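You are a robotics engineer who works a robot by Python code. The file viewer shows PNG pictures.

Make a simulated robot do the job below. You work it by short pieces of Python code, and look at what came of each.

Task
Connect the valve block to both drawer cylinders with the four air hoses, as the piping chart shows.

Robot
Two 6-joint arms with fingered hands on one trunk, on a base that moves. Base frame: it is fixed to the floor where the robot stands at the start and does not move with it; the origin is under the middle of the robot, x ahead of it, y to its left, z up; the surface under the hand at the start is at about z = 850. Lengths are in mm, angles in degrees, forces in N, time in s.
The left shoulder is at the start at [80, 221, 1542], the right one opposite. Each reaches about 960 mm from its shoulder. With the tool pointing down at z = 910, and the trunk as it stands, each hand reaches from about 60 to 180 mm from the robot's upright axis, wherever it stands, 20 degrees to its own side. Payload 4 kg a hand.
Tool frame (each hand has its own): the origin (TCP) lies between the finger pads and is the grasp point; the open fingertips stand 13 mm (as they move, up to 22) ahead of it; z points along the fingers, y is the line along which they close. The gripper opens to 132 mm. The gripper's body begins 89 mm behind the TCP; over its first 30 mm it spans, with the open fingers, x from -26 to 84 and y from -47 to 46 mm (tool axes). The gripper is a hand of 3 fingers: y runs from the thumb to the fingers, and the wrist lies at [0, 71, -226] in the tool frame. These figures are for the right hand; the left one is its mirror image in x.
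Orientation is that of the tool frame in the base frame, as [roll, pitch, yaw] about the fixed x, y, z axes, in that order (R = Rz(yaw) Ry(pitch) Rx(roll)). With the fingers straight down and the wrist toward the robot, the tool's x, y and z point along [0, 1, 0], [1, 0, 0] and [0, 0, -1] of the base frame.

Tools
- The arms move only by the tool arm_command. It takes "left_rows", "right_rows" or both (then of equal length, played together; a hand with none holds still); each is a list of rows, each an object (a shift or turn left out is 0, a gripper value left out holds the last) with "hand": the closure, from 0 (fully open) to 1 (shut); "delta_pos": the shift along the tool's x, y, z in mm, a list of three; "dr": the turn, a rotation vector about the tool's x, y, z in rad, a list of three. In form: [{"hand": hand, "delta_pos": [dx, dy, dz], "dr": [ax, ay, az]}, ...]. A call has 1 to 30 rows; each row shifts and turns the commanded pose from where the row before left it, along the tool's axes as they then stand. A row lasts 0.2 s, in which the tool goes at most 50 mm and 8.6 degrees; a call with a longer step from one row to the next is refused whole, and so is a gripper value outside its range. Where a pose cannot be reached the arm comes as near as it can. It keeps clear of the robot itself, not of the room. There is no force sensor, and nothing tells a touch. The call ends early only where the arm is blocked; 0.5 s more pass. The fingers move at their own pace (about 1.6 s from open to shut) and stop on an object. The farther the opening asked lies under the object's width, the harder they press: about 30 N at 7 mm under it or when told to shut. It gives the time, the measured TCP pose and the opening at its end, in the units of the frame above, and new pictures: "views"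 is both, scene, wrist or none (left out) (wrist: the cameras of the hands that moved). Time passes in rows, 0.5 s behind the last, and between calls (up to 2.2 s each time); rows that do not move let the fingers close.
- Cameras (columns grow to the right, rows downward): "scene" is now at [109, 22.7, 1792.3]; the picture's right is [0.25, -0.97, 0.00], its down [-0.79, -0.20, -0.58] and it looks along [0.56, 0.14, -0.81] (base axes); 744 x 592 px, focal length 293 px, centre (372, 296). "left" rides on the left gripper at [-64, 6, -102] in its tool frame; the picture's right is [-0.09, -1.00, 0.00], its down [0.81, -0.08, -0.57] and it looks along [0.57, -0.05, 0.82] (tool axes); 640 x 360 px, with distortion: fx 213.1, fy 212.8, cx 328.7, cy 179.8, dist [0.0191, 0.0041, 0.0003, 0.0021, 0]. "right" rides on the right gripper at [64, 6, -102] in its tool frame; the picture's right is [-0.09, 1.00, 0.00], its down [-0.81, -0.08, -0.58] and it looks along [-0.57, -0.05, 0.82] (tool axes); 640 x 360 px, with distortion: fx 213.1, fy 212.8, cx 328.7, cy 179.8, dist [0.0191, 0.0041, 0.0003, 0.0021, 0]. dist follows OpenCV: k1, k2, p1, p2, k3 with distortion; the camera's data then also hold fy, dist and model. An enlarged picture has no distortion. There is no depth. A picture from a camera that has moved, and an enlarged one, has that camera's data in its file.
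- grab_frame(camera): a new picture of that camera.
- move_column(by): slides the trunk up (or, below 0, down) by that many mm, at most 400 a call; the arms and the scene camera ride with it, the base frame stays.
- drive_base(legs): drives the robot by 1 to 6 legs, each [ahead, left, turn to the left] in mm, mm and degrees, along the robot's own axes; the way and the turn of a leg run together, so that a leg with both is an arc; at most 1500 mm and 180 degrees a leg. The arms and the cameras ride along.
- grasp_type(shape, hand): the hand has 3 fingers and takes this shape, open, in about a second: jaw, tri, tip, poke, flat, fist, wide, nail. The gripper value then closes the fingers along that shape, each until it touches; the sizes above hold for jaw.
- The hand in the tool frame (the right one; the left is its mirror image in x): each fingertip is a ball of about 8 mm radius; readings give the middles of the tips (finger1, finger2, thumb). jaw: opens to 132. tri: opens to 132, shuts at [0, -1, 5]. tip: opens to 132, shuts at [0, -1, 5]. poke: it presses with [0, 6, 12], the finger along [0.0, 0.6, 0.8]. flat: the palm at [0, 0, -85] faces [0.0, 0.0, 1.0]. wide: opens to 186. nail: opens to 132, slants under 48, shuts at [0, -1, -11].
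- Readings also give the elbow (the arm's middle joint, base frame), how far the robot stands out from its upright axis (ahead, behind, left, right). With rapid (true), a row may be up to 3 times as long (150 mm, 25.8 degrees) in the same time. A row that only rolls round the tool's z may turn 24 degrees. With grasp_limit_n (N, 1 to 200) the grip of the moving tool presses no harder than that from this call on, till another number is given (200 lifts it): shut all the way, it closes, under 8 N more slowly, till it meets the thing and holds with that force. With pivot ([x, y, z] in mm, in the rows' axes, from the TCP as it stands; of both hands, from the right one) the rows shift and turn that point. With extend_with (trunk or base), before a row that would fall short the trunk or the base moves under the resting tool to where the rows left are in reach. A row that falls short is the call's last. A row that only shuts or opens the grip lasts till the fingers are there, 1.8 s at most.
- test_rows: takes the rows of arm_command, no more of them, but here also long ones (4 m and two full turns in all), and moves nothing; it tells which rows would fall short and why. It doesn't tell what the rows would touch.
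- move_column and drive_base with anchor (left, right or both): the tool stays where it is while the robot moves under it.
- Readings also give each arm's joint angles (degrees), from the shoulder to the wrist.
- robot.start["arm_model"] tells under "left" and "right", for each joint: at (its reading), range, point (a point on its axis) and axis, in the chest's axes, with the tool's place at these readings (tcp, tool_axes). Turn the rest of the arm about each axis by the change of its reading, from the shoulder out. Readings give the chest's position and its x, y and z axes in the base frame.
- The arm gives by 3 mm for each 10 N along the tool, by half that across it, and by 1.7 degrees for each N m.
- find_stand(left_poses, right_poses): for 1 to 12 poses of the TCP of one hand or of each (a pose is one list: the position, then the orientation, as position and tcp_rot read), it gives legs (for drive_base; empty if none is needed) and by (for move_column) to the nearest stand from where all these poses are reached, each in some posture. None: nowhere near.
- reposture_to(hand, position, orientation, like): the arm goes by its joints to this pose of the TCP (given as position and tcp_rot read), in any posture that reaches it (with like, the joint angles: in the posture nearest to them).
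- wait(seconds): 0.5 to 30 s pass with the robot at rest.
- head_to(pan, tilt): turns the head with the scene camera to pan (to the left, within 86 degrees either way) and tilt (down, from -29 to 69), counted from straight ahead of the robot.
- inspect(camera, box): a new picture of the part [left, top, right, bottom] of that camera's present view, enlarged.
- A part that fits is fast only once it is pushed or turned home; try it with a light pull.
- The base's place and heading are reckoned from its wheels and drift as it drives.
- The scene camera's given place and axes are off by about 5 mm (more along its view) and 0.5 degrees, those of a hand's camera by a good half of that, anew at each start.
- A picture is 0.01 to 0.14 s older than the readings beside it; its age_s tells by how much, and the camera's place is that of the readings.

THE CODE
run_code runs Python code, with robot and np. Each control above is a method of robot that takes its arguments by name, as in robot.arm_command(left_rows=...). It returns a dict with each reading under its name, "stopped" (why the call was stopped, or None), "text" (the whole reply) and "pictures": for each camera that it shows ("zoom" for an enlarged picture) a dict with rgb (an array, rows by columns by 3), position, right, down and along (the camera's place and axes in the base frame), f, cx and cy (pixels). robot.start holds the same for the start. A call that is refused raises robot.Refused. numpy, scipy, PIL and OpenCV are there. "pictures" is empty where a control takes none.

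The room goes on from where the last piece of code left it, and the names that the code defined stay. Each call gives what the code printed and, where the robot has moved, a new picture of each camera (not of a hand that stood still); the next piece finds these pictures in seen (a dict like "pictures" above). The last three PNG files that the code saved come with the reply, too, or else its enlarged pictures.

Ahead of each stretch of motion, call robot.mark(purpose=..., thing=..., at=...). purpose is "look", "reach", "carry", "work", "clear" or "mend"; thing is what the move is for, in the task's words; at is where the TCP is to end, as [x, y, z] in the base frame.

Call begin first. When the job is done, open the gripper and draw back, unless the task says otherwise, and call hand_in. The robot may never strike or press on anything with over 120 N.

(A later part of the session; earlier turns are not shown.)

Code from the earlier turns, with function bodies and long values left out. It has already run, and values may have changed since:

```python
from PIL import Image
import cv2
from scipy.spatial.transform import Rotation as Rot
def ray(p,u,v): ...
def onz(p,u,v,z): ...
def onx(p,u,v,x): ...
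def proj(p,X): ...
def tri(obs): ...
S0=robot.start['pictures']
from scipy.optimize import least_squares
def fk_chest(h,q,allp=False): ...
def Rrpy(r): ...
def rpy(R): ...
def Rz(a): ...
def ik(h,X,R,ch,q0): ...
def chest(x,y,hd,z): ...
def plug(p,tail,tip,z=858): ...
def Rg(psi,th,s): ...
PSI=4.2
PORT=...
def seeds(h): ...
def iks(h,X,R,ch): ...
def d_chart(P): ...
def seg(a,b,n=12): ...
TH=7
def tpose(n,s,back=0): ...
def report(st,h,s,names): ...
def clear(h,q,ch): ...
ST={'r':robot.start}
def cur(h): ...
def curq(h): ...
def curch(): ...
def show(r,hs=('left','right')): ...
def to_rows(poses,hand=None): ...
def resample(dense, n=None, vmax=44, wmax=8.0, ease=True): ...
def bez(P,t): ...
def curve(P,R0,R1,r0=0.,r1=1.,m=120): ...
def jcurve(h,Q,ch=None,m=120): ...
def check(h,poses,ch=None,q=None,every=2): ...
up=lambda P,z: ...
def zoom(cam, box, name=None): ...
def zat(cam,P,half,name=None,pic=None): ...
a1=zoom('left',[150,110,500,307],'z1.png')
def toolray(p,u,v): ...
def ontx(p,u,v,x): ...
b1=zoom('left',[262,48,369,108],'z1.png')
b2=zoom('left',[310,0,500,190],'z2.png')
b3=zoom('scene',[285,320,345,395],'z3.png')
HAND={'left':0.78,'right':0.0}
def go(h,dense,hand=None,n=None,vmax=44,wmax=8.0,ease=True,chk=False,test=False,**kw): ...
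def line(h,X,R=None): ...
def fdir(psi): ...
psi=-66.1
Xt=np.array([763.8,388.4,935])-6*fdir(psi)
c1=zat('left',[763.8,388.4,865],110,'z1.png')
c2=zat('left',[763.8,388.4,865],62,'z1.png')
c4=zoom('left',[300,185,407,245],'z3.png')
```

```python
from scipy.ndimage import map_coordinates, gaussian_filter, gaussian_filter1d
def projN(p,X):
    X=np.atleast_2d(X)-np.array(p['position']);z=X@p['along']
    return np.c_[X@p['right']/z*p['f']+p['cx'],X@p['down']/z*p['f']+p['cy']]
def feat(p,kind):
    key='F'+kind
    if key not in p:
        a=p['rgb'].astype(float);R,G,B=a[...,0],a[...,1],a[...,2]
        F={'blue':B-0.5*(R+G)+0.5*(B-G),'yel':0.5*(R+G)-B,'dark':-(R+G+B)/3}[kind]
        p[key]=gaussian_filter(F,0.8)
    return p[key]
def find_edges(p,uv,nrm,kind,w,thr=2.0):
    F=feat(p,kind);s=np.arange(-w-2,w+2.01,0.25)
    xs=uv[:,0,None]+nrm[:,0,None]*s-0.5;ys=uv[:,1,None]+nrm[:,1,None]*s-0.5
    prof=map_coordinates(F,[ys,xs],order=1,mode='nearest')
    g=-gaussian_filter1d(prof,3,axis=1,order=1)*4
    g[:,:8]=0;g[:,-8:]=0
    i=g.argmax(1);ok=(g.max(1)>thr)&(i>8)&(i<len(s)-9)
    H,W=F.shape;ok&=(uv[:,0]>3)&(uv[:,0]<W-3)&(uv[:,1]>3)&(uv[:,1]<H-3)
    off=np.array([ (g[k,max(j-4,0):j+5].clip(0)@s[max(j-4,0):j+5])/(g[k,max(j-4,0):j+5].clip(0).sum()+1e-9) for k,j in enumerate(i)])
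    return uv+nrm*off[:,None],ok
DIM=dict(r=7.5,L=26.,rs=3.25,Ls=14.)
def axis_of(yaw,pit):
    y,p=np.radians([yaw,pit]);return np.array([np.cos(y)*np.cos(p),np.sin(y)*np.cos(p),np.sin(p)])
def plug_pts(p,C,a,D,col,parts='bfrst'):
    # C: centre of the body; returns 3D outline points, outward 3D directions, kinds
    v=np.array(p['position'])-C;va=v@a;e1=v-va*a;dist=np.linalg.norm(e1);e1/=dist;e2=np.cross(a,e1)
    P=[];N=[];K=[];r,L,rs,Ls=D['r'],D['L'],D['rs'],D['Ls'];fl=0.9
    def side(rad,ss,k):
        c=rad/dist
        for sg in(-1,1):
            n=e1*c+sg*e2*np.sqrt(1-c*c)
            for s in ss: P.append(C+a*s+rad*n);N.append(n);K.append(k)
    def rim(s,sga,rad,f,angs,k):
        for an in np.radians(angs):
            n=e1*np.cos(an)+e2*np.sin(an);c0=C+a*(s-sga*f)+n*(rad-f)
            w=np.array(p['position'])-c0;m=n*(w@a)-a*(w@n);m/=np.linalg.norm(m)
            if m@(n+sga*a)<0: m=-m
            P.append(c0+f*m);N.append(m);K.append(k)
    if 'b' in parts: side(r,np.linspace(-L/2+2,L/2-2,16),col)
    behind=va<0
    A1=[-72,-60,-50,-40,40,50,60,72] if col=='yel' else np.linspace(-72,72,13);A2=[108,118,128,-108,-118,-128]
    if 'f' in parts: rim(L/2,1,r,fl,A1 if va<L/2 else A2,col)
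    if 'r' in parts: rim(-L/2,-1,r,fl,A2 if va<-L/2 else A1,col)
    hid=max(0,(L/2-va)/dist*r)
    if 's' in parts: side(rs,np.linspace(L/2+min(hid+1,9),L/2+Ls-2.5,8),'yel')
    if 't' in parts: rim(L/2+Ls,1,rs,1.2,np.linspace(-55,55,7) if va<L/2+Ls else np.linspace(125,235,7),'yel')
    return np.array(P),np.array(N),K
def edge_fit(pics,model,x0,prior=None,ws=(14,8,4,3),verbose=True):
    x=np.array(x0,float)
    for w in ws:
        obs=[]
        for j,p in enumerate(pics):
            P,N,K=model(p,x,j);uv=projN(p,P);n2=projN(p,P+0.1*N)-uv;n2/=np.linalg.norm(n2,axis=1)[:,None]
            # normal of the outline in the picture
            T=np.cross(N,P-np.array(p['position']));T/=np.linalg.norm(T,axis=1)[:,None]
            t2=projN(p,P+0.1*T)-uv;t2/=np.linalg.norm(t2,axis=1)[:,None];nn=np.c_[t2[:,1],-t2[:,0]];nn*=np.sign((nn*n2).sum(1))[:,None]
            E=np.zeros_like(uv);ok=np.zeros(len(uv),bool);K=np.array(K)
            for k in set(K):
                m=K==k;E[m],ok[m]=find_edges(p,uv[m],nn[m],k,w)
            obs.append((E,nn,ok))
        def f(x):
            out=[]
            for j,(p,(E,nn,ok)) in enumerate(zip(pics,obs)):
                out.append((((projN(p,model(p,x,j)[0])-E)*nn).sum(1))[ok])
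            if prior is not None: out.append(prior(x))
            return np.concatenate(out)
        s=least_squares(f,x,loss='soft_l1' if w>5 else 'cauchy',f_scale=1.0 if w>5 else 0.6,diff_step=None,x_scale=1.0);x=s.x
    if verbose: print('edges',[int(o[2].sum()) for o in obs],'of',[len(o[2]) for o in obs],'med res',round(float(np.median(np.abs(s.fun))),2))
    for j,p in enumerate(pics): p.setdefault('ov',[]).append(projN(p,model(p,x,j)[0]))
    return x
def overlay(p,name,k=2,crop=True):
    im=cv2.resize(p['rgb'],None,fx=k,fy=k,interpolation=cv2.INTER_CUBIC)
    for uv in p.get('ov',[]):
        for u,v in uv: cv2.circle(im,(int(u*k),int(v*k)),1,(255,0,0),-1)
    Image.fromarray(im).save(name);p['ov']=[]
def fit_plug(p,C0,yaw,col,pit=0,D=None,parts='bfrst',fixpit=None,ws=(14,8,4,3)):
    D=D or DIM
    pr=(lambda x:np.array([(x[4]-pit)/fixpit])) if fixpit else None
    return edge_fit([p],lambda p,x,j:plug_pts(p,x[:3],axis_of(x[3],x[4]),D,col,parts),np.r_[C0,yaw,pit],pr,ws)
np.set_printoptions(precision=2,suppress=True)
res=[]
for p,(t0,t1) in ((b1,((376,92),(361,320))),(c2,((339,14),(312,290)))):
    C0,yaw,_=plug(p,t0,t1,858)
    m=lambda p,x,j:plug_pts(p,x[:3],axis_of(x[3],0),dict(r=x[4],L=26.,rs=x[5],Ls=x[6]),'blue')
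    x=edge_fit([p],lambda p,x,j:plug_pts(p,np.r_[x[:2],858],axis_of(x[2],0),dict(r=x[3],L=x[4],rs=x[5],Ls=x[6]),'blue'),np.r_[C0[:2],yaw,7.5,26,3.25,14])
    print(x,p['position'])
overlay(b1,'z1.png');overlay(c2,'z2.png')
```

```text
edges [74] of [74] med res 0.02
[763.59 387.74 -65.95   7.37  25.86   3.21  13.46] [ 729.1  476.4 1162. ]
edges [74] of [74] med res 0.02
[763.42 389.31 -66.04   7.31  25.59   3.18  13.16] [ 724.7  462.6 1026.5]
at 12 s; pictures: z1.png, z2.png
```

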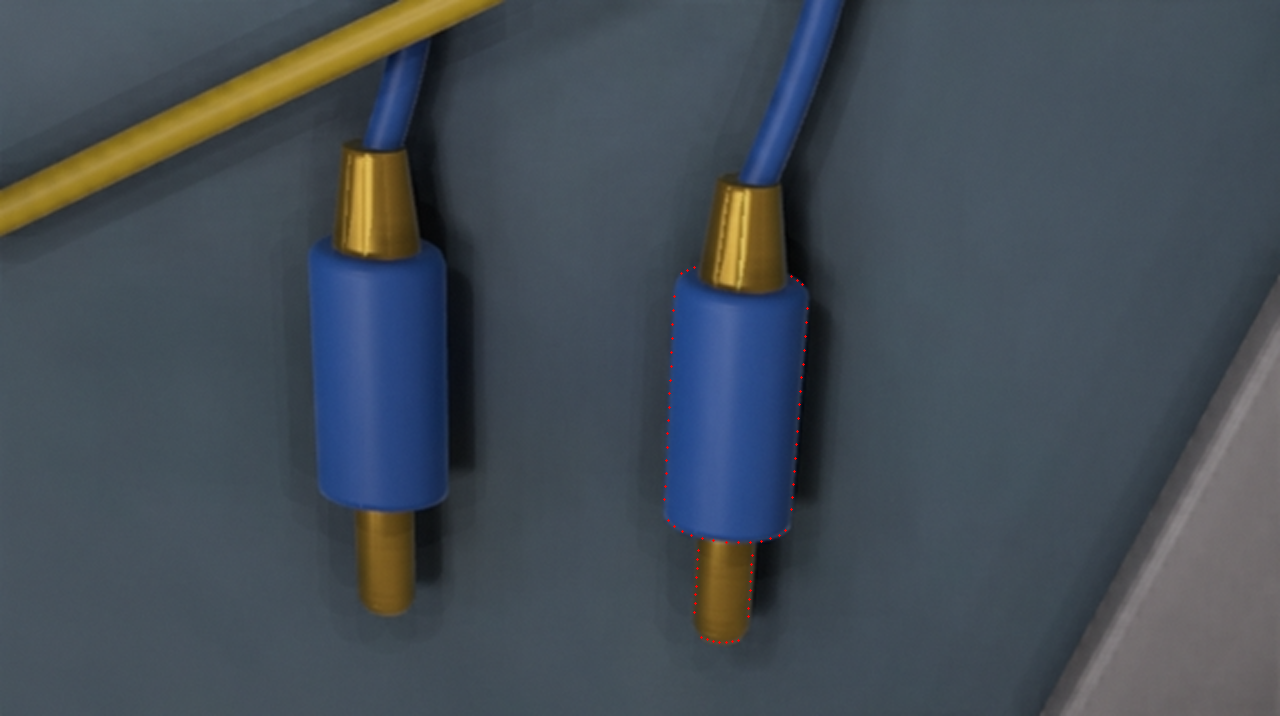

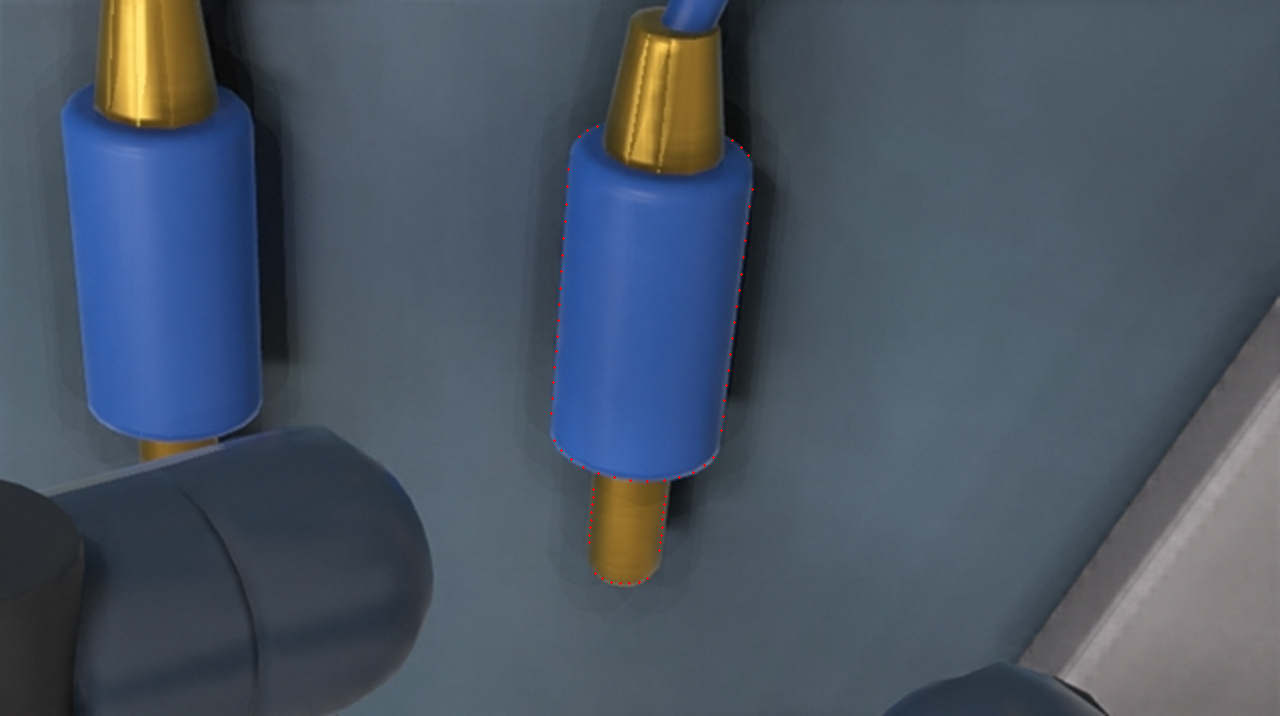

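```python
c5=zoom('left',[268,125,392,195],'z1.png')
im=S0['left']['rgb']
A=np.hstack([cv2.resize(im[110:200,160:240],None,fx=8,fy=8,interpolation=cv2.INTER_CUBIC),cv2.resize(im[140:230,412:492],None,fx=8,fy=8,interpolation=cv2.INTER_CUBIC)])
Image.fromarray(A).save('z2.png')
tips=np.array(ST['r']['left_fingertips']);X,R=cur('left')
def ballpts(p,c,r=8,n=36):
    v=c-p['position'];d=np.linalg.norm(v);v=v/d;e1=np.cross(v,[0,0,1.]);e1/=np.linalg.norm(e1);e2=np.cross(v,e1)
    an=np.linspace(0,2*np.pi,n,endpoint=False)
    return c-v*r*r/d+np.sqrt(1-(r/d)**2)*r*(np.outer(np.cos(an),e1)+np.outer(np.sin(an),e2))
c5['ov']=[projN(c5,ballpts(c5,X+R@t)) for t in tips];overlay(c5,'z1.png')
p=S0['left'];X0=np.array(robot.start['left_position']);R0=Rrpy(robot.start['left_tcp_rot'])
for t,ox,oy in zip(robot.start['left_fingertips'],(160,160,412-80),(110,110,140)):
    for P in ballpts(p,X0+R0@np.array(t)):
        u,v=proj(p,P);cv2.circle(A,(int((u-ox)*8),int((v-oy)*8)),2,(255,0,0),-1)
Image.fromarray(A).save('z2.png')
```

```text
at 12 s; pictures: z1.png, z2.png
```

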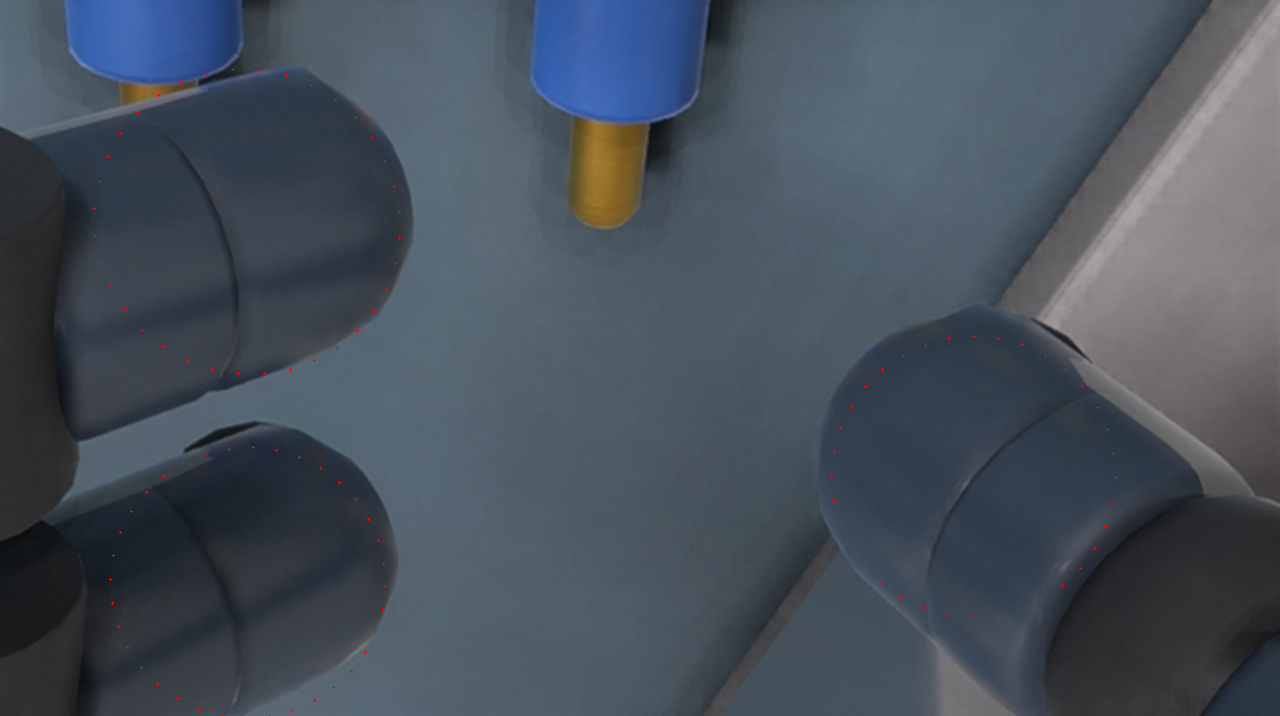

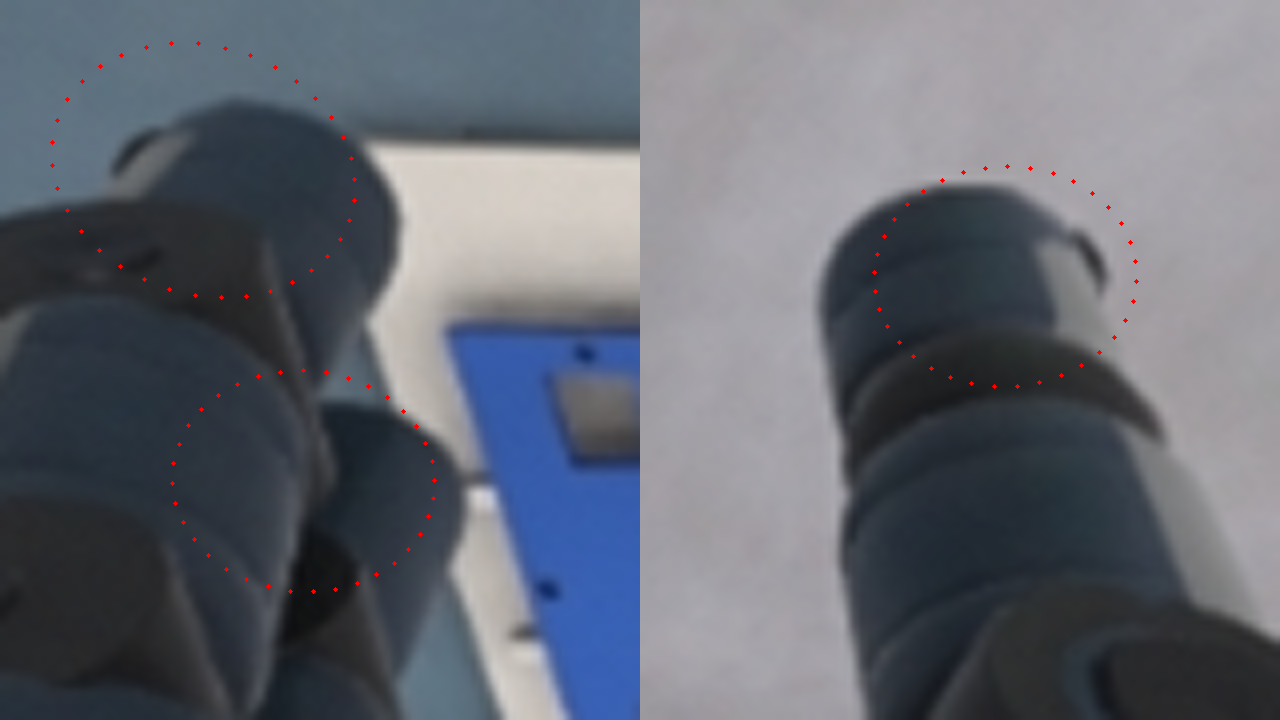

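```python
def calib(sets):
    def f(x):
        out=[];dR=Rot.from_rotvec(np.radians(x[3:6])).as_matrix()
        for p,X,R,tips,pts in sets:
            for t,pp in zip(tips,pts):
                for u,v in pp:
                    o,d=ray(p,u,v);o=R.T@(o-X)+x[:3];d=dR@(R.T@d);w=np.array(t)-o
                    out.append((np.linalg.norm(w-d*(w@d))-x[6])/0.4)
        return np.r_[out,x[:3]/4,x[3:6]/0.25,(x[6]-8)/0.3]
    s=least_squares(f,np.r_[np.zeros(6),8.]);print(s.x,np.sqrt(np.diag(np.linalg.inv(s.jac.T@s.jac))),'rms',np.std(s.fun[:-7])*0.4);return s.x
h2=lambda L:[(u/2,v/2) for u,v in L]
s8=lambda L,ox,oy:[(ox+u/8,oy+v/8) for u,v in L]
setsL=[(c5,c5['X'],c5['R'],tips,[h2([(412,215),(400,160),(375,310),(305,362)]),h2([(398,565),(385,510),(378,630),(315,680)]),h2([(819,460),(832,400),(825,525),(870,585)])]),
 (S0['left'],X0,R0,robot.start['left_fingertips'],[s8([(400,225),(380,165),(320,115),(375,305)],160,110),s8([(464,495),(445,445),(400,412),(450,555)],160,110),s8([(821,295),(835,245),(880,205),(950,185)],332,140)])]
xL=calib(setsL)
for p in (a1,b1,c2,c5): print(p['R'].T@(p['position']-p['X']),p['R'].T@p['along'],p['R'].T@p['right'])
```

```text
[-3.95  0.44 -5.01  0.29  0.04  0.12  7.82] [0.54 0.53 0.49 0.18 0.24 0.15 0.12] rms 0.7409718224423849
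[ -64.7     5.4  -101.88] [ 0.57 -0.05  0.82] [-0.09 -1.    0.  ]
[ -64.45    5.15 -101.65] [ 0.57 -0.05  0.82] [-0.09 -1.    0.  ]
[ -65.41    4.89 -101.02] [ 0.57 -0.05  0.82] [-0.09 -1.   -0.  ]
[ -65.41    4.89 -101.02] [ 0.57 -0.05  0.82] [-0.09 -1.   -0.  ]
at 12 s; pictures: none, as the robot has not moved
```

```python
def mount(p,X,R): return R.T@(np.array(p['position'])-X),R.T@np.c_[p['right'],p['down'],p['along']]
def avg_mount(L):
    ms=[mount(*a) for a in L]
    U,_,Vt=np.linalg.svd(np.mean([m[1] for m in ms],0));return np.mean([m[0] for m in ms],0),U@Vt
NOM={'left':avg_mount([(p,p['X'],p['R']) for p in (a1,b1,c5)]+[(S0['left'],X0,R0)])}
ref=avg_mount([(c5,c5['X'],c5['R']),(S0['left'],X0,R0)])
CAL={'left':(ref[0]+xL[:3]*0.9,Rot.from_rotvec(np.radians(xL[3:6])).as_matrix()@ref[1])}
print(NOM,CAL)
def infr(p,X=None,R=None):
    # the picture with the calibrated mount, in the frame in which the tool stands at X,R (default: tool frame)
    X=np.zeros(3) if X is None else X;R=np.eye(3) if R is None else R
    t,M=CAL[p['cam']];q=dict(p);M=R@M
    q.update(position=X+R@t,right=M[:,0],down=M[:,1],along=M[:,2],ov=[]);return q
def pose_of(p):
    # tool pose, mean of the TCP reading and the picture's own place
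    t,M=NOM[p['cam']];R2=np.c_[p['right'],p['down'],p['along']]@M.T
    U,_,Vt=np.linalg.svd(R2+p['R']);R=U@Vt
    return 0.5*(p['X']+np.array(p['position'])-R@t),R
def world(p): return infr(p,*pose_of(p))
DIM=dict(r=7.5,L=26.2,rs=3.27,Ls=13.6)
for p in (b1,c2):
    w=world(p);x=fit_plug(w,[762.5,391,858],-66,'blue',fixpit=0.05);print(x)
G=np.array([0,-0.5,4.4])
def grasp_pose(x,s,th=None,back=6.,up=2.2):
    R=Rg(x[3],TH if th is None else th,s);return x[:3]-back*fdir(x[3])+[0,0,up]-R@G,R
Xg,Rgr=grasp_pose(x,1);print(Xg)
def go_from(h,p,pts,R,**kw):
    # move so that the tool, standing at pose_of(p), ends at pts[-1],R
    X0,R0=pose_of(p);return go(h,curve([X0]+[np.array(a,float) for a in pts],R0,R,m=60),**kw)
robot.mark(purpose='reach',thing='near blue air hose plug',at=Xg.tolist())
go_from('left',c2,[Xg+[0,0,25],Xg+[0,0,1.5]],Rgr,vmax=24)
d1=zoom('left',[268,130,392,200],'z1.png')
w=world(d1);print(fit_plug(w,x[:3],x[3],'blue',fixpit=0.05));overlay(w,'z1.png')
```

```text
{'left': (array([ -64.18,    5.12, -101.21]), array([[-0.09,  0.82,  0.57],
       [-1.  , -0.08, -0.05],
       [-0.  , -0.57,  0.82]]))} {'left': (array([ -67.35,    5.35, -105.17]), array([[-0.09,  0.82,  0.57],
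       [-1.  , -0.07, -0.06],
       [-0.01, -0.57,  0.82]]))}
edges [74] of [74] med res 0.03
[764.23 389.79 857.03 -66.07   0.  ]
edges [74] of [74] med res 0.05
[763.67 390.06 857.45 -66.16  -0.  ]
[760.57 395.83 864.02]
t 13.5 stopped None base [245.2, 341.1, -30.6] chest [246.5, 339.3, 1576.5]
  left [760.2, 396.1, 865.5] [179.8, -6.9, -66.1] w 24.2 q [10.1, -13.5, 0.0, 90.6, -31.5, -47.1, -117.5] tips [[-11.9, 20.0, 4.6], [11.6, 20.1, 4.4], [0.1, -21.2, 4.1]]
edges [67] of [74] med res 0.24
[763.96 389.88 858.21 -66.21  -0.  ]
at 13 s; pictures: scene, left, z1.png
```

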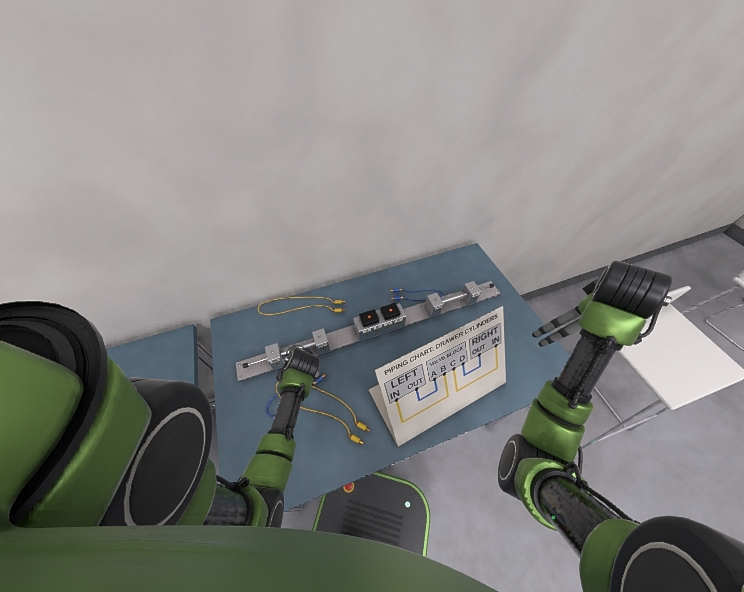

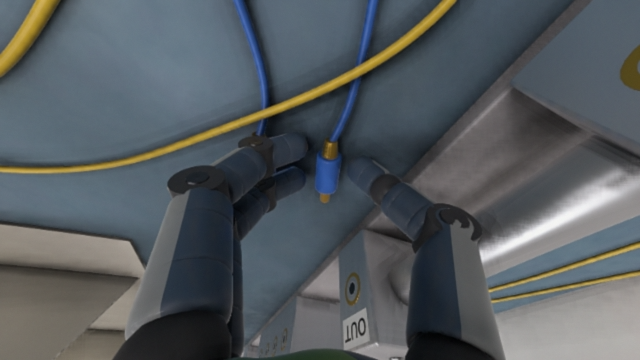

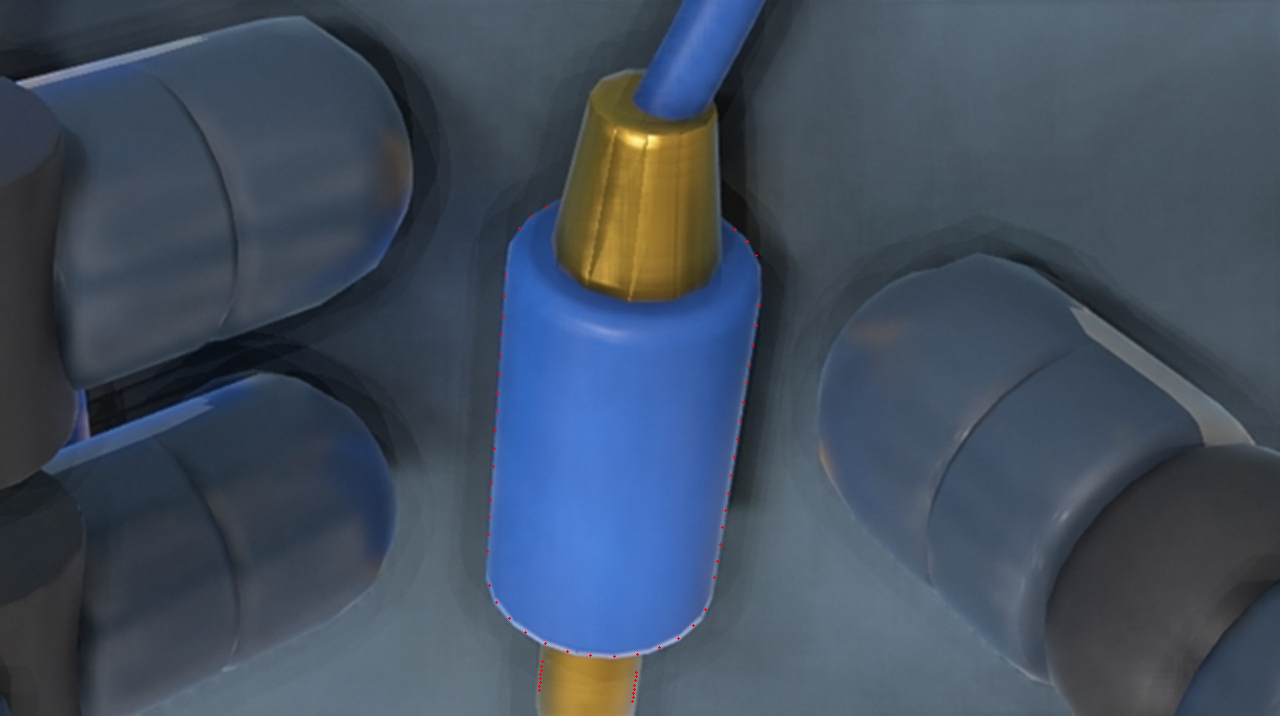

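```python
def step(h,dworld=(0,0,0),n=1,hand=None,drot=None,**kw):
    X,R=cur(h);d=R.T@np.array(dworld,float)/n
    row={'delta_pos':[float(a) for a in d],'dr':[0,0,0] if drot is None else [float(a) for a in R.T@np.array(drot)/n]}
    if hand is not None: row['hand']=hand;HAND[h]=hand
    return [dict(row) for _ in range(n)]
def run(h,rows,**kw):
    r=robot.arm_command(**{h+'_rows':rows},views='none',**kw);show(r,(h,))
    if r['stopped']: print(r['text'])
    return r
run('left',step('left',[0,0,-1.4])+step('left',hand=1.0))
d2=zoom('left',[258,130,400,210],'z1.png')
t=infr(d2);a0=np.array([np.cos(np.radians(TH)),0,np.sin(np.radians(TH))])
xt=fit_plug(t,G+6*a0+[0,0,2.2],0,'blue',pit=TH);print(xt);overlay(t,'z1.png')
```

```text
t 15.0 stopped None base [245.2, 341.1, -30.6] chest [246.1, 339.2, 1576.4]
  left [760.7, 396.6, 865.4] [179.8, -6.9, -66.1] w 9.7 q [10.1, -13.3, 0.0, 90.3, -31.5, -47.1, -117.5] tips [[-12.2, 9.7, 4.8], [11.8, 11.6, 5.0], [0.0, -11.9, 2.6]]
edges [52] of [74] med res 0.24
[ 6.36 -0.83  7.96 -2.09  6.7 ]
at 15 s; pictures: scene, left, z1.png
```

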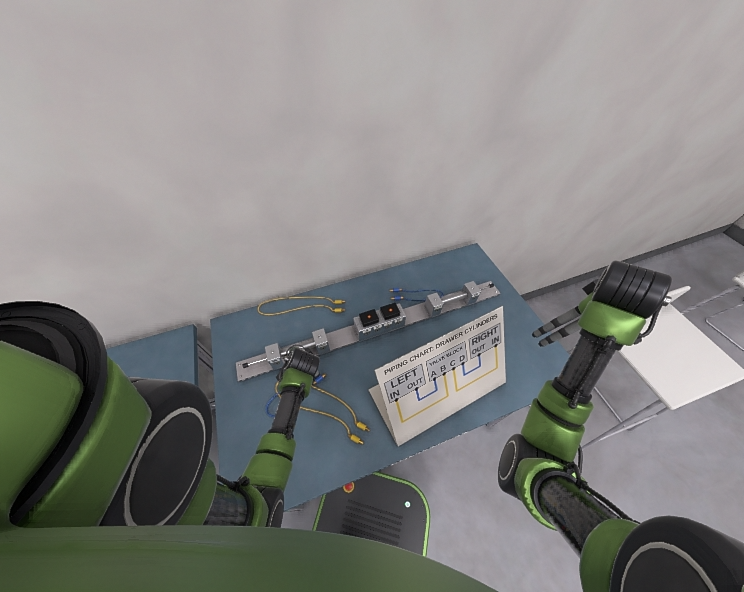

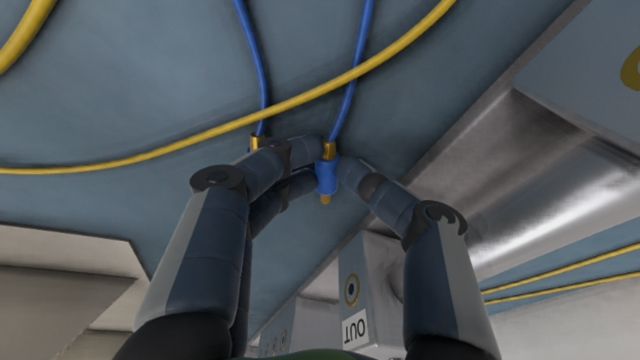

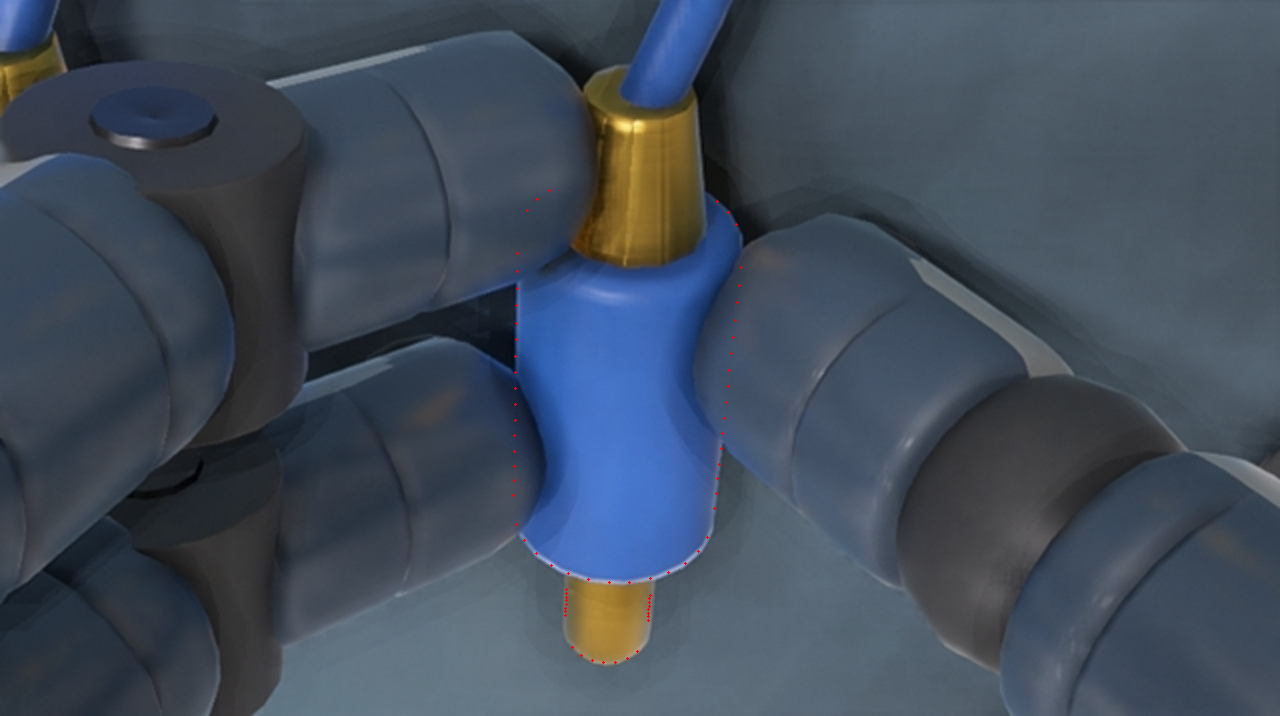

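```python
d3=zoom('left',[300,258,407,318],'z2.png')
RING=dict(ro=10.,ri=7.6,rh=3.8)
def ring_pts(p,C,n,D,parts='oih',angs=None):
    e1=np.cross([0,0,1.],n) if abs(n[2])<.9 else np.array([0,1.,0]);e1/=np.linalg.norm(e1);e2=np.cross(n,e1)
    an=np.radians(np.arange(0,360,10) if angs is None else np.array(angs));U=np.outer(np.cos(an),e1)+np.outer(np.sin(an),e2)
    P=[];N=[];K=[];v=np.array(p['position'])-C
    for ch,rad,sg,k in (('o',D['ro'],1,'yel'),('i',D['ri'],-1,'yel'),('h',D['rh'],1,'dark')):
        if ch in parts:
            Q=C+rad*U;T=np.cross(n,U);M=np.cross(T,Q-np.array(p['position']));M/=np.linalg.norm(M,axis=1)[:,None];M*=np.sign((M*U).sum(1))[:,None]*sg
            P.append(Q);N.append(M);K+=[k]*len(an)
    return np.vstack(P),np.vstack(N),K
ws=[world(p) for p in (b2,c4,d3)]
Xp,e=tri([(ws[0],190,270),(ws[1],281,155)]);print(Xp,e,projN(ws[2],Xp))
```

```text
[814.28 335.04 899.1 ] [0.1, 0.1] [[299.17 169.62]]
at 15 s; pictures: z2.png
```

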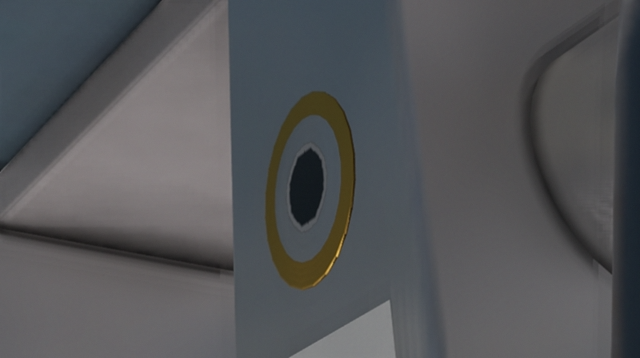

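```python
Xp,e=tri([(ws[0],190,270),(ws[1],281,155),(ws[2],307,187)]);print(Xp,e)
def ringfit_free(p,X0):
    # direction and apparent size; depth held at that of X0
    o=np.array(p['position']);d=(X0-o);D0=np.linalg.norm(d);d/=D0;e1=np.cross(d,[0,0,1.]);e1/=np.linalg.norm(e1);e2=np.cross(d,e1)
    C=lambda x:X0+e1*x[0]+e2*x[1]
    x=edge_fit([p],lambda p,x,j:ring_pts(p,C(x),axis_of(x[2],x[3]),dict(ro=x[4],ri=x[5],rh=x[6]),'oi'),[0,0,PSI,0,10,7.6,3.8],prior=lambda x:np.array([x[3]/0.3,x[6]-3.8]),ws=(10,6,3,3))
    print(C(x),x[2:],D0);return C(x)
Cs=[ringfit_free(p,Xp) for p in ws[1:]]
overlay(ws[1],'z1.png');overlay(ws[2],'z2.png')
print(tri([(ws[0],190,270)]+[(p,*projN(p,c)[0]) for p,c in zip(ws[1:],Cs)]))
w=world(b2);print('LIN',onz(w,328,28,Xp[2]),[onz(w,u,v,Xp[2]+33.5) for u,v in [(321,85),(405,135),(473,48)]], onz(w,292,66,Xp[2]-38),onz(w,205,226,Xp[2]-38))
```

```text
[813.43 336.79 901.51] [0.5, 0.7, 0.6]
edges [72] of [72] med res 0.45
[813.06 336.89 901.14] [ 3.6   0.01 10.43  7.77  3.8 ] 203.00432617963153
edges [72] of [72] med res 0.49
[813.93 337.   901.79] [ 3.55  0.03 10.47  7.78  3.8 ] 169.73107629584152
(array([813.46, 336.74, 901.53]), [0.4, 0.6, 0.6])
LIN [803.26 497.09 901.51] [array([806.04, 476.44, 935.01]), array([859.8 , 480.25, 935.01]), array([857.21, 521.22, 935.01])] [807.69 474.65 863.51] [815.88 357.   863.51]
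at 15 s; pictures: z1.png, z2.png
```

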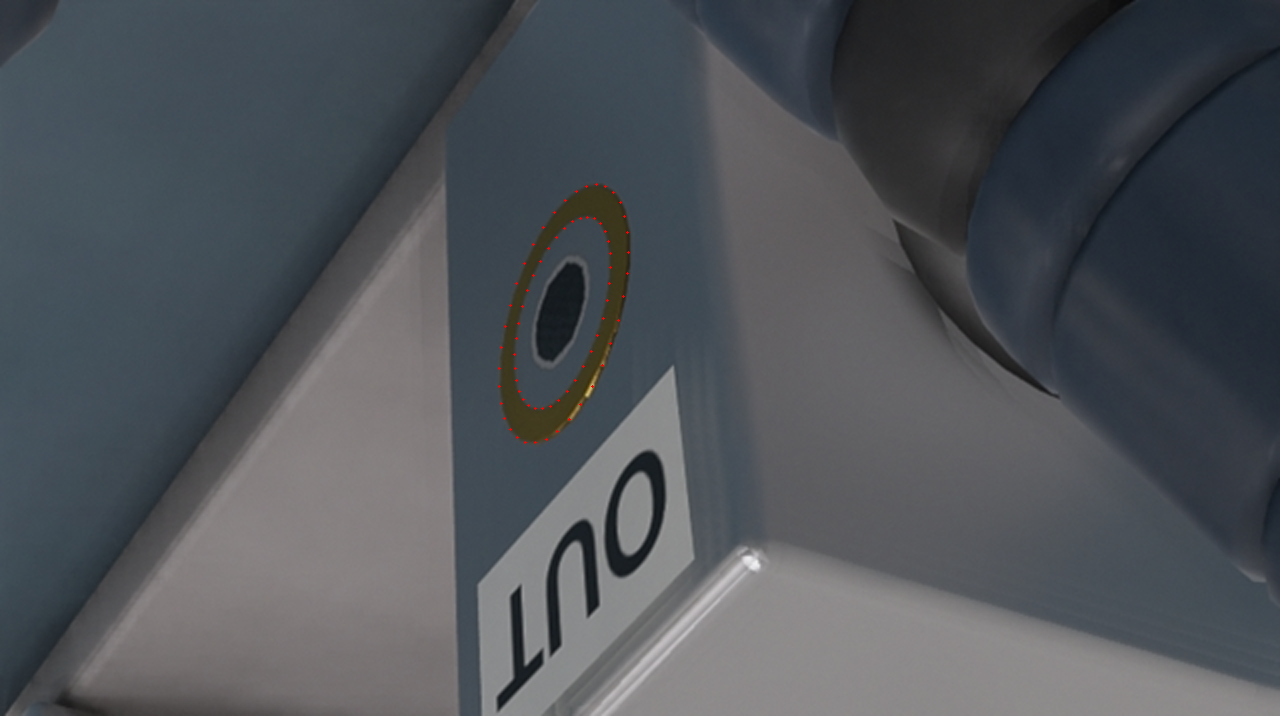

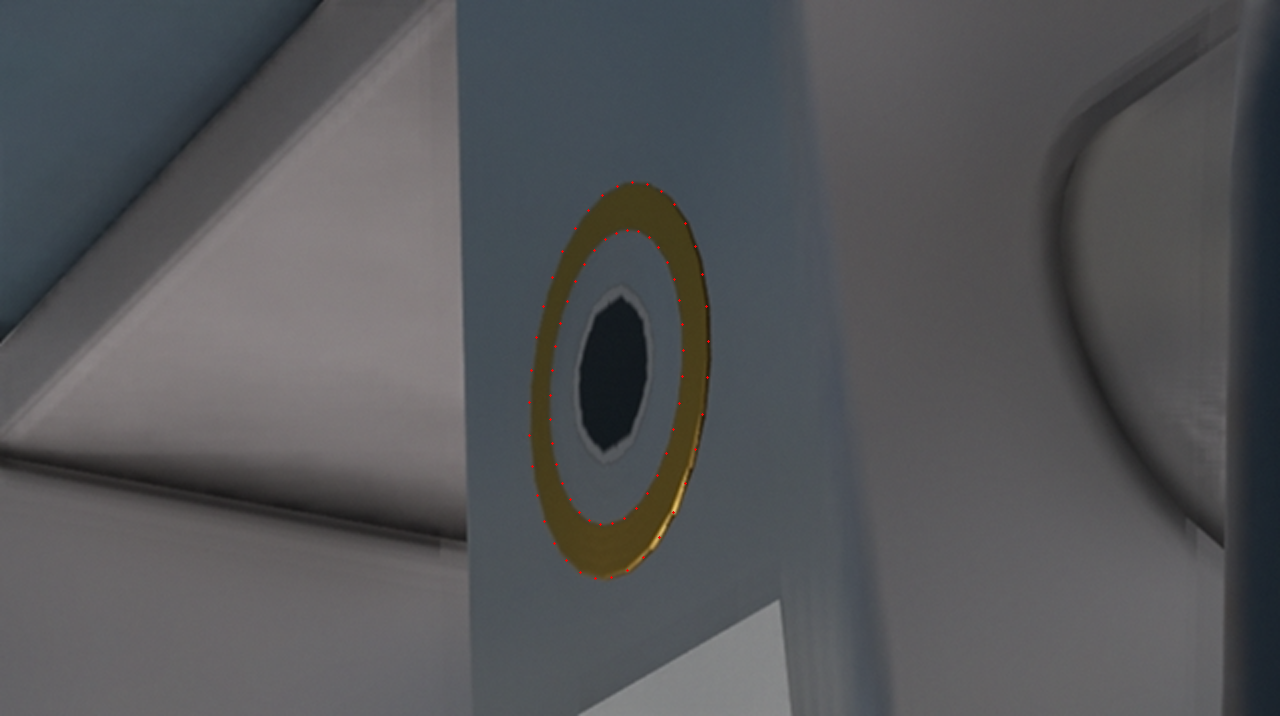

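```python
PSI=3.7;RING=dict(ro=10.45,ri=7.78,rh=4.0)
PORT['LOUT']=np.array([813.4,336.8,901.5]);PORT['LIN']=np.array([803.2,496.6,901.5])
def align(a,b):
    v=np.cross(a,b);s=np.linalg.norm(v)
    return np.eye(3) if s<1e-9 else Rot.from_rotvec(v/s*np.arctan2(s,a@b)).as_matrix()
def ins_pose(port,xt,s,gap,psi=None):
    n=fdir(PSI if psi is None else psi);at=axis_of(xt[3],xt[4]);R=Rg(PSI if psi is None else psi,TH,s);R=align(R@at,n)@R
    return np.array(port)-n*(gap+DIM['Ls']+DIM['L']/2)-R@xt[:3],R
Xi,Ri=ins_pose(PORT['LOUT'],xt,1,10);print(Xi,rpy(Ri))
X,R=cur('left')
robot.mark(purpose='carry',thing='near blue air hose plug to LEFT OUT',at=Xi.tolist())
dense=curve([X,X+[-3,0,40],Xi-18*fdir(PSI)+[0,8,8],Xi],R,Ri,r0=0.12,r1=0.92)
go('left',dense,vmax=25,chk=True)
e1=zoom('left',[272,140,379,240],'z1.png')
```

```text
[769.56 333.39 908.66] [179.99  -6.71   1.63]
0 [761. 397. 865.] [11, -13, 0, 90, -31, -47, -118] e 0.0 ('wr', 129)
2 [759. 392. 884.] [9, -13, 0, 93, -33, -53, -113] e 0.0 ('wr', 117)
4 [758. 379. 898.] [3, -11, 0, 94, -39, -68, -95] e 0.0 ('wr', 90)
6 [757. 363. 907.] [-1, -7, 0, 92, -40, -82, -80] e 0.0 ('wr', 69)
8 [760. 347. 911.] [-4, -3, 0, 88, -39, -95, -67] e 0.0 ('wr', 64)
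10 [765. 337. 910.] [-5, 2, 0, 83, -36, -103, -55] e 0.0 ('fore', 72)
11 [770. 333. 909.] [-4, 3, 0, 81, -36, -104, -53] e 0.0 ('fore', 73)
t 17.8 stopped None base [245.2, 341.1, -30.6] chest [246.9, 339.0, 1577.9]
  left [770.0, 333.0, 907.3] [-179.7, -6.7, 1.7] w 8.1 q [-5.1, 2.6, 0.0, 81.6, -35.9, -104.0, -52.7] tips [[-12.4, 11.6, 5.3], [11.8, 11.6, 5.0], [0.0, -12.9, 4.2]]
at 18 s; pictures: scene, left, z1.png
```

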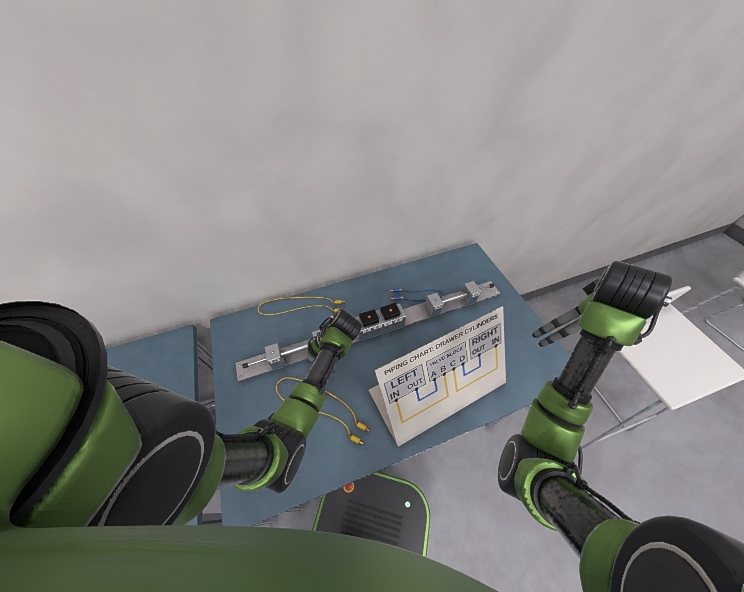

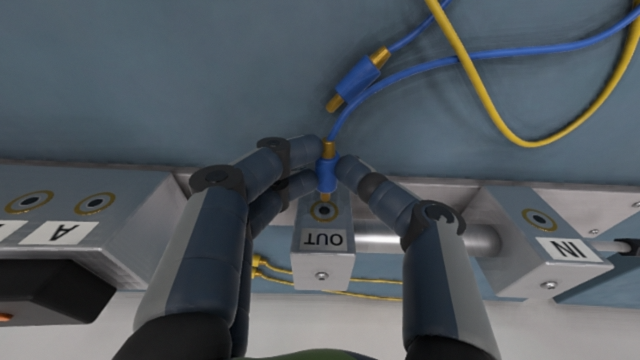

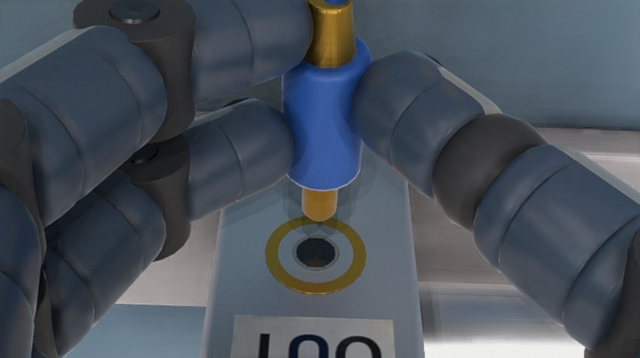

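```python
DIM.update(c0=4.9,c1=3.2,Lc=10.)
def cone_pts(p,C,a,D):
    v=np.array(p['position'])-C;va=v@a;e1=v-va*a;dist=np.linalg.norm(e1);e1/=dist;e2=np.cross(a,e1)
    P=[];N=[];s0=-D['L']/2;k=(D['c0']-D['c1'])/D['Lc']
    rcam=D['c0']+k*(va-s0);c=np.clip(rcam/dist,-1,1)
    for sg in(-1,1):
        n=e1*c+sg*e2*np.sqrt(1-c*c)
        for d in np.linspace(1.5,D['Lc']-1.2,7):
            P.append(C+a*(s0-d)+(D['c0']-k*d)*n);m=n-k*a;N.append(m/np.linalg.norm(m))
    if va<s0:
        for an in np.radians(np.linspace(-55,55,9)):
            n=e1*np.cos(an)+e2*np.sin(an);Q=C+a*s0+D['c0']*n;m=np.cross(np.cross(a,n),Q-np.array(p['position']));m/=np.linalg.norm(m)
            P.append(Q);N.append(m if m@(n+a)>0 else -m)
    return np.array(P),np.array(N),['yel']*len(P)
def full_pts(p,C,a,D,col):
    P,N,K=plug_pts(p,C,a,D,col);P2,N2,K2=cone_pts(p,C,a,D)
    if col=='yel': P2,N2,K2=P2[[3,4,5,6,10,11,12,13]],N2[[3,4,5,6,10,11,12,13]],K2[:8]
    return np.vstack([P,P2]),np.vstack([N,N2]),K+K2
for p in (c2,d1):
    w=world(p)
    x=edge_fit([w],lambda p,x,j:full_pts(p,x[:3],axis_of(x[3],0),dict(DIM,L=x[4],rs=x[5],Ls=x[6],c0=x[7],c1=x[8]),'blue'),[763.8,390,857.5,-66.1,26.2,3.27,13.6,4.9,3.2],prior=lambda x:np.array([(x[6]-13.6)/3]));print(x)
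overlay(w,'z3.png')
e2=zoom('left',[272,143,379,203],'z1.png');e3=zoom('left',[272,180,379,240],'z2.png');e4=zoom('left',[485,188,592,248]);e5=zoom('left',[10,170,130,237])
```

```text
edges [97] of [97] med res 0.24
[763.61 390.12 857.39 -66.04  26.48   3.26  13.53   4.65   3.35]
edges [90] of [97] med res 0.23
[763.86 390.06 858.28 -66.11  26.46   3.17  13.59   4.68   3.31]
at 18 s; pictures: z3.png, z1.png, z2.png
```

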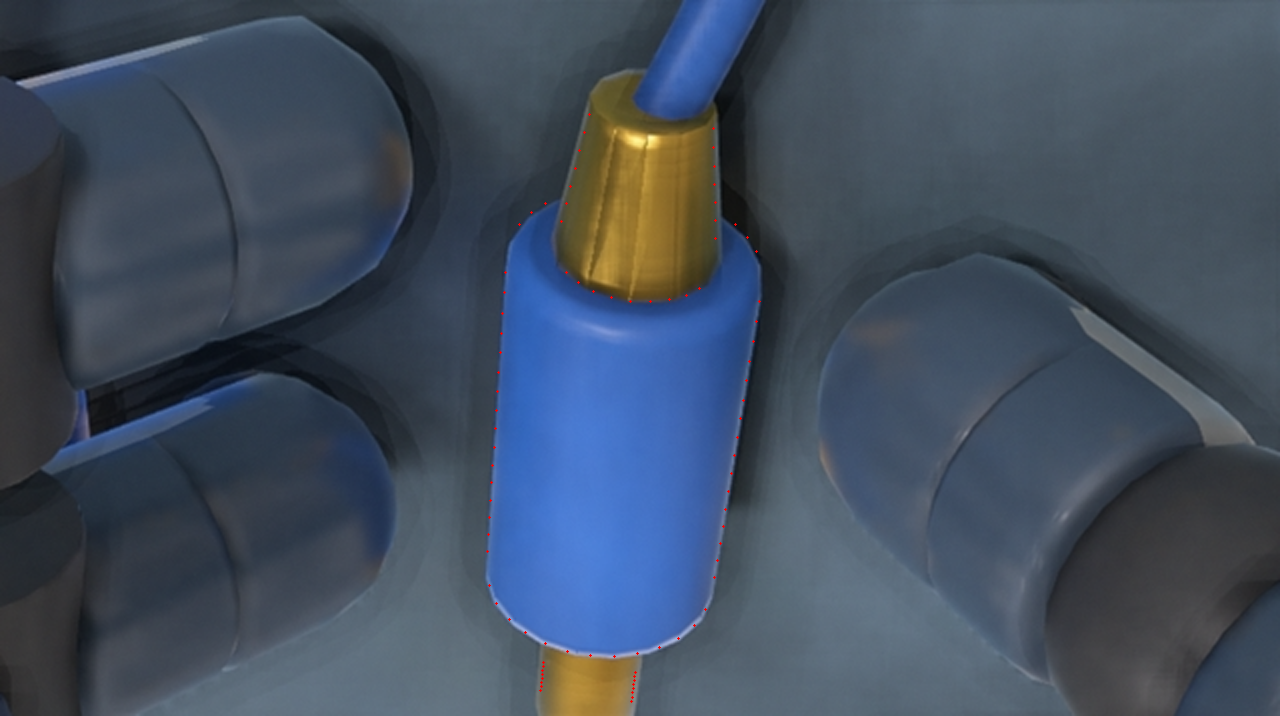

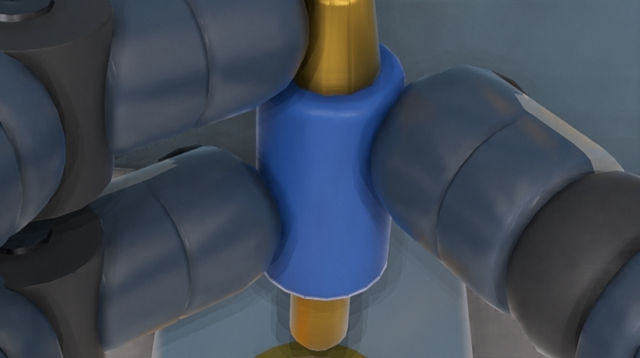

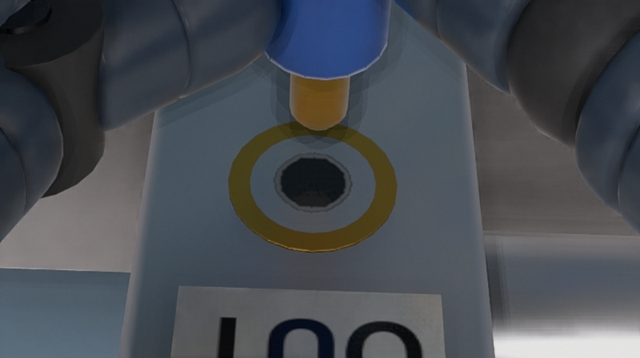

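```python
DIM.update(L=26.45,rs=3.22,Ls=13.55,c0=4.66,c1=3.33)
def occluded(p,P,tips,rad=9.0):
    o=np.array(p['position']);D=P-o;D/=np.linalg.norm(D,axis=1)[:,None];m=np.zeros(len(P),bool)
    for t in tips:
        t=np.array(t);d=np.array([0,np.sign(t[1])*0.66,-0.75])
        for s in (0,5,10,15,20):
            w=t+d*s-o;m|=np.linalg.norm(w-D*(D@w)[:,None],axis=1)<rad
    return m
def fit_held(pics,x0,col,tips,zprior=None,pitsd=2.0,ws=(12,6,3,3)):
    ts=[infr(p) for p in pics];x=np.array(x0,float)
    for it in range(2):
        masks=[~occluded(t,full_pts(t,x[:3],axis_of(x[3],x[4]),DIM,col)[0],tips) for t in ts]
        def model(p,x,j):
            P,N,K=full_pts(p,x[:3],axis_of(x[3],x[4]),DIM,col);m=masks[j];return P[m],N[m],list(np.array(K)[m])
        pr=lambda x:np.r_[(x[4]-x0[4])/pitsd,[] if zprior is None else [(x[2]-zprior[0])/zprior[1]]*8]
        for t in ts: t['ov']=[]
        x=edge_fit(ts,model,x,pr,ws if it==0 else ws[-2:],verbose=it==1)
    return x,ts
def tip_of(x): return x[:3]+axis_of(x[3],x[4])*(DIM['L']/2+DIM['Ls'])
def fit_ring(w,X0,angs=None,psi=None,ws=(14,8,3,3),sd=0.3):
    psi=PSI if psi is None else psi
    x=edge_fit([w],lambda p,x,j:ring_pts(p,x[:3],axis_of(x[3],x[4]),RING,'oi',angs),np.r_[X0,psi,0],prior=lambda x:np.array([(x[3]-psi)/sd,x[4]/sd]),ws=ws)
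    return x
tips=ST['r']['left_fingertips']
xa,_=fit_held([d2],xt,'blue',tips);print('at pick',xa,tip_of(xa))
xb,ts=fit_held([e2,e3],xt,'blue',tips);print('now',xb,tip_of(xb));overlay(ts[0],'z1.png')
w3=world(e3);xr=fit_ring(w3,PORT['LOUT'],angs=[a for a in range(0,360,10) if abs(a-270)>25]);print('ring',xr);overlay(w3,'z2.png')
print(tri([(ws_,*projN(ws_,c)[0]) for ws_,c in zip([world(c4),world(d3),w3],Cs+[xr[:3]])]))
w4=world(e4);print('LIN',fit_ring(w4,PORT['LIN']))
w5=world(e5);n=fdir(PSI);lat=np.array([-n[1],n[0],0])
for k in (160,200): print(k,fit_ring(w5,PORT['LOUT']-lat*k))
overlay(w5,'z3.png')
X,R=pose_of(e3);tw=X+R@tip_of(xb);print('tip world',tw,'axis',R@axis_of(xb[3],xb[4]),'offset n,lat,z',np.array([n,lat,[0,0,1]])@(xr[:3]-tw))
```

```text
edges [62] of [62] med res 0.24
at pick [ 6.39 -0.82  8.25 -2.12  6.13] [32.99 -1.81 11.11]
edges [59, 34] of [61, 61] med res 0.49
now [ 6.04 -0.58  9.55 -2.42  8.23] [32.52 -1.7  13.38]
edges [62] of [62] med res 0.3
ring [812.6  336.35 901.9    3.75  -0.15]
(array([813.63, 336.61, 901.23]), [0.5, 0.7, 0.2])
edges [72] of [72] med res 0.45
LIN [801.92 496.24 902.1    3.92  -0.01]
edges [72] of [72] med res 0.49
160 [823.5  176.55 901.45   3.7   -0.03]
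edges [68] of [72] med res 0.47
200 [826.22 136.54 901.34   3.69   0.01]
tip world [803.92 335.86 898.15] axis [ 1.    0.07 -0.02] offset n,lat,z [ 8.69 -0.07  3.75]
at 18 s; pictures: z1.png, z2.png, z3.png
```

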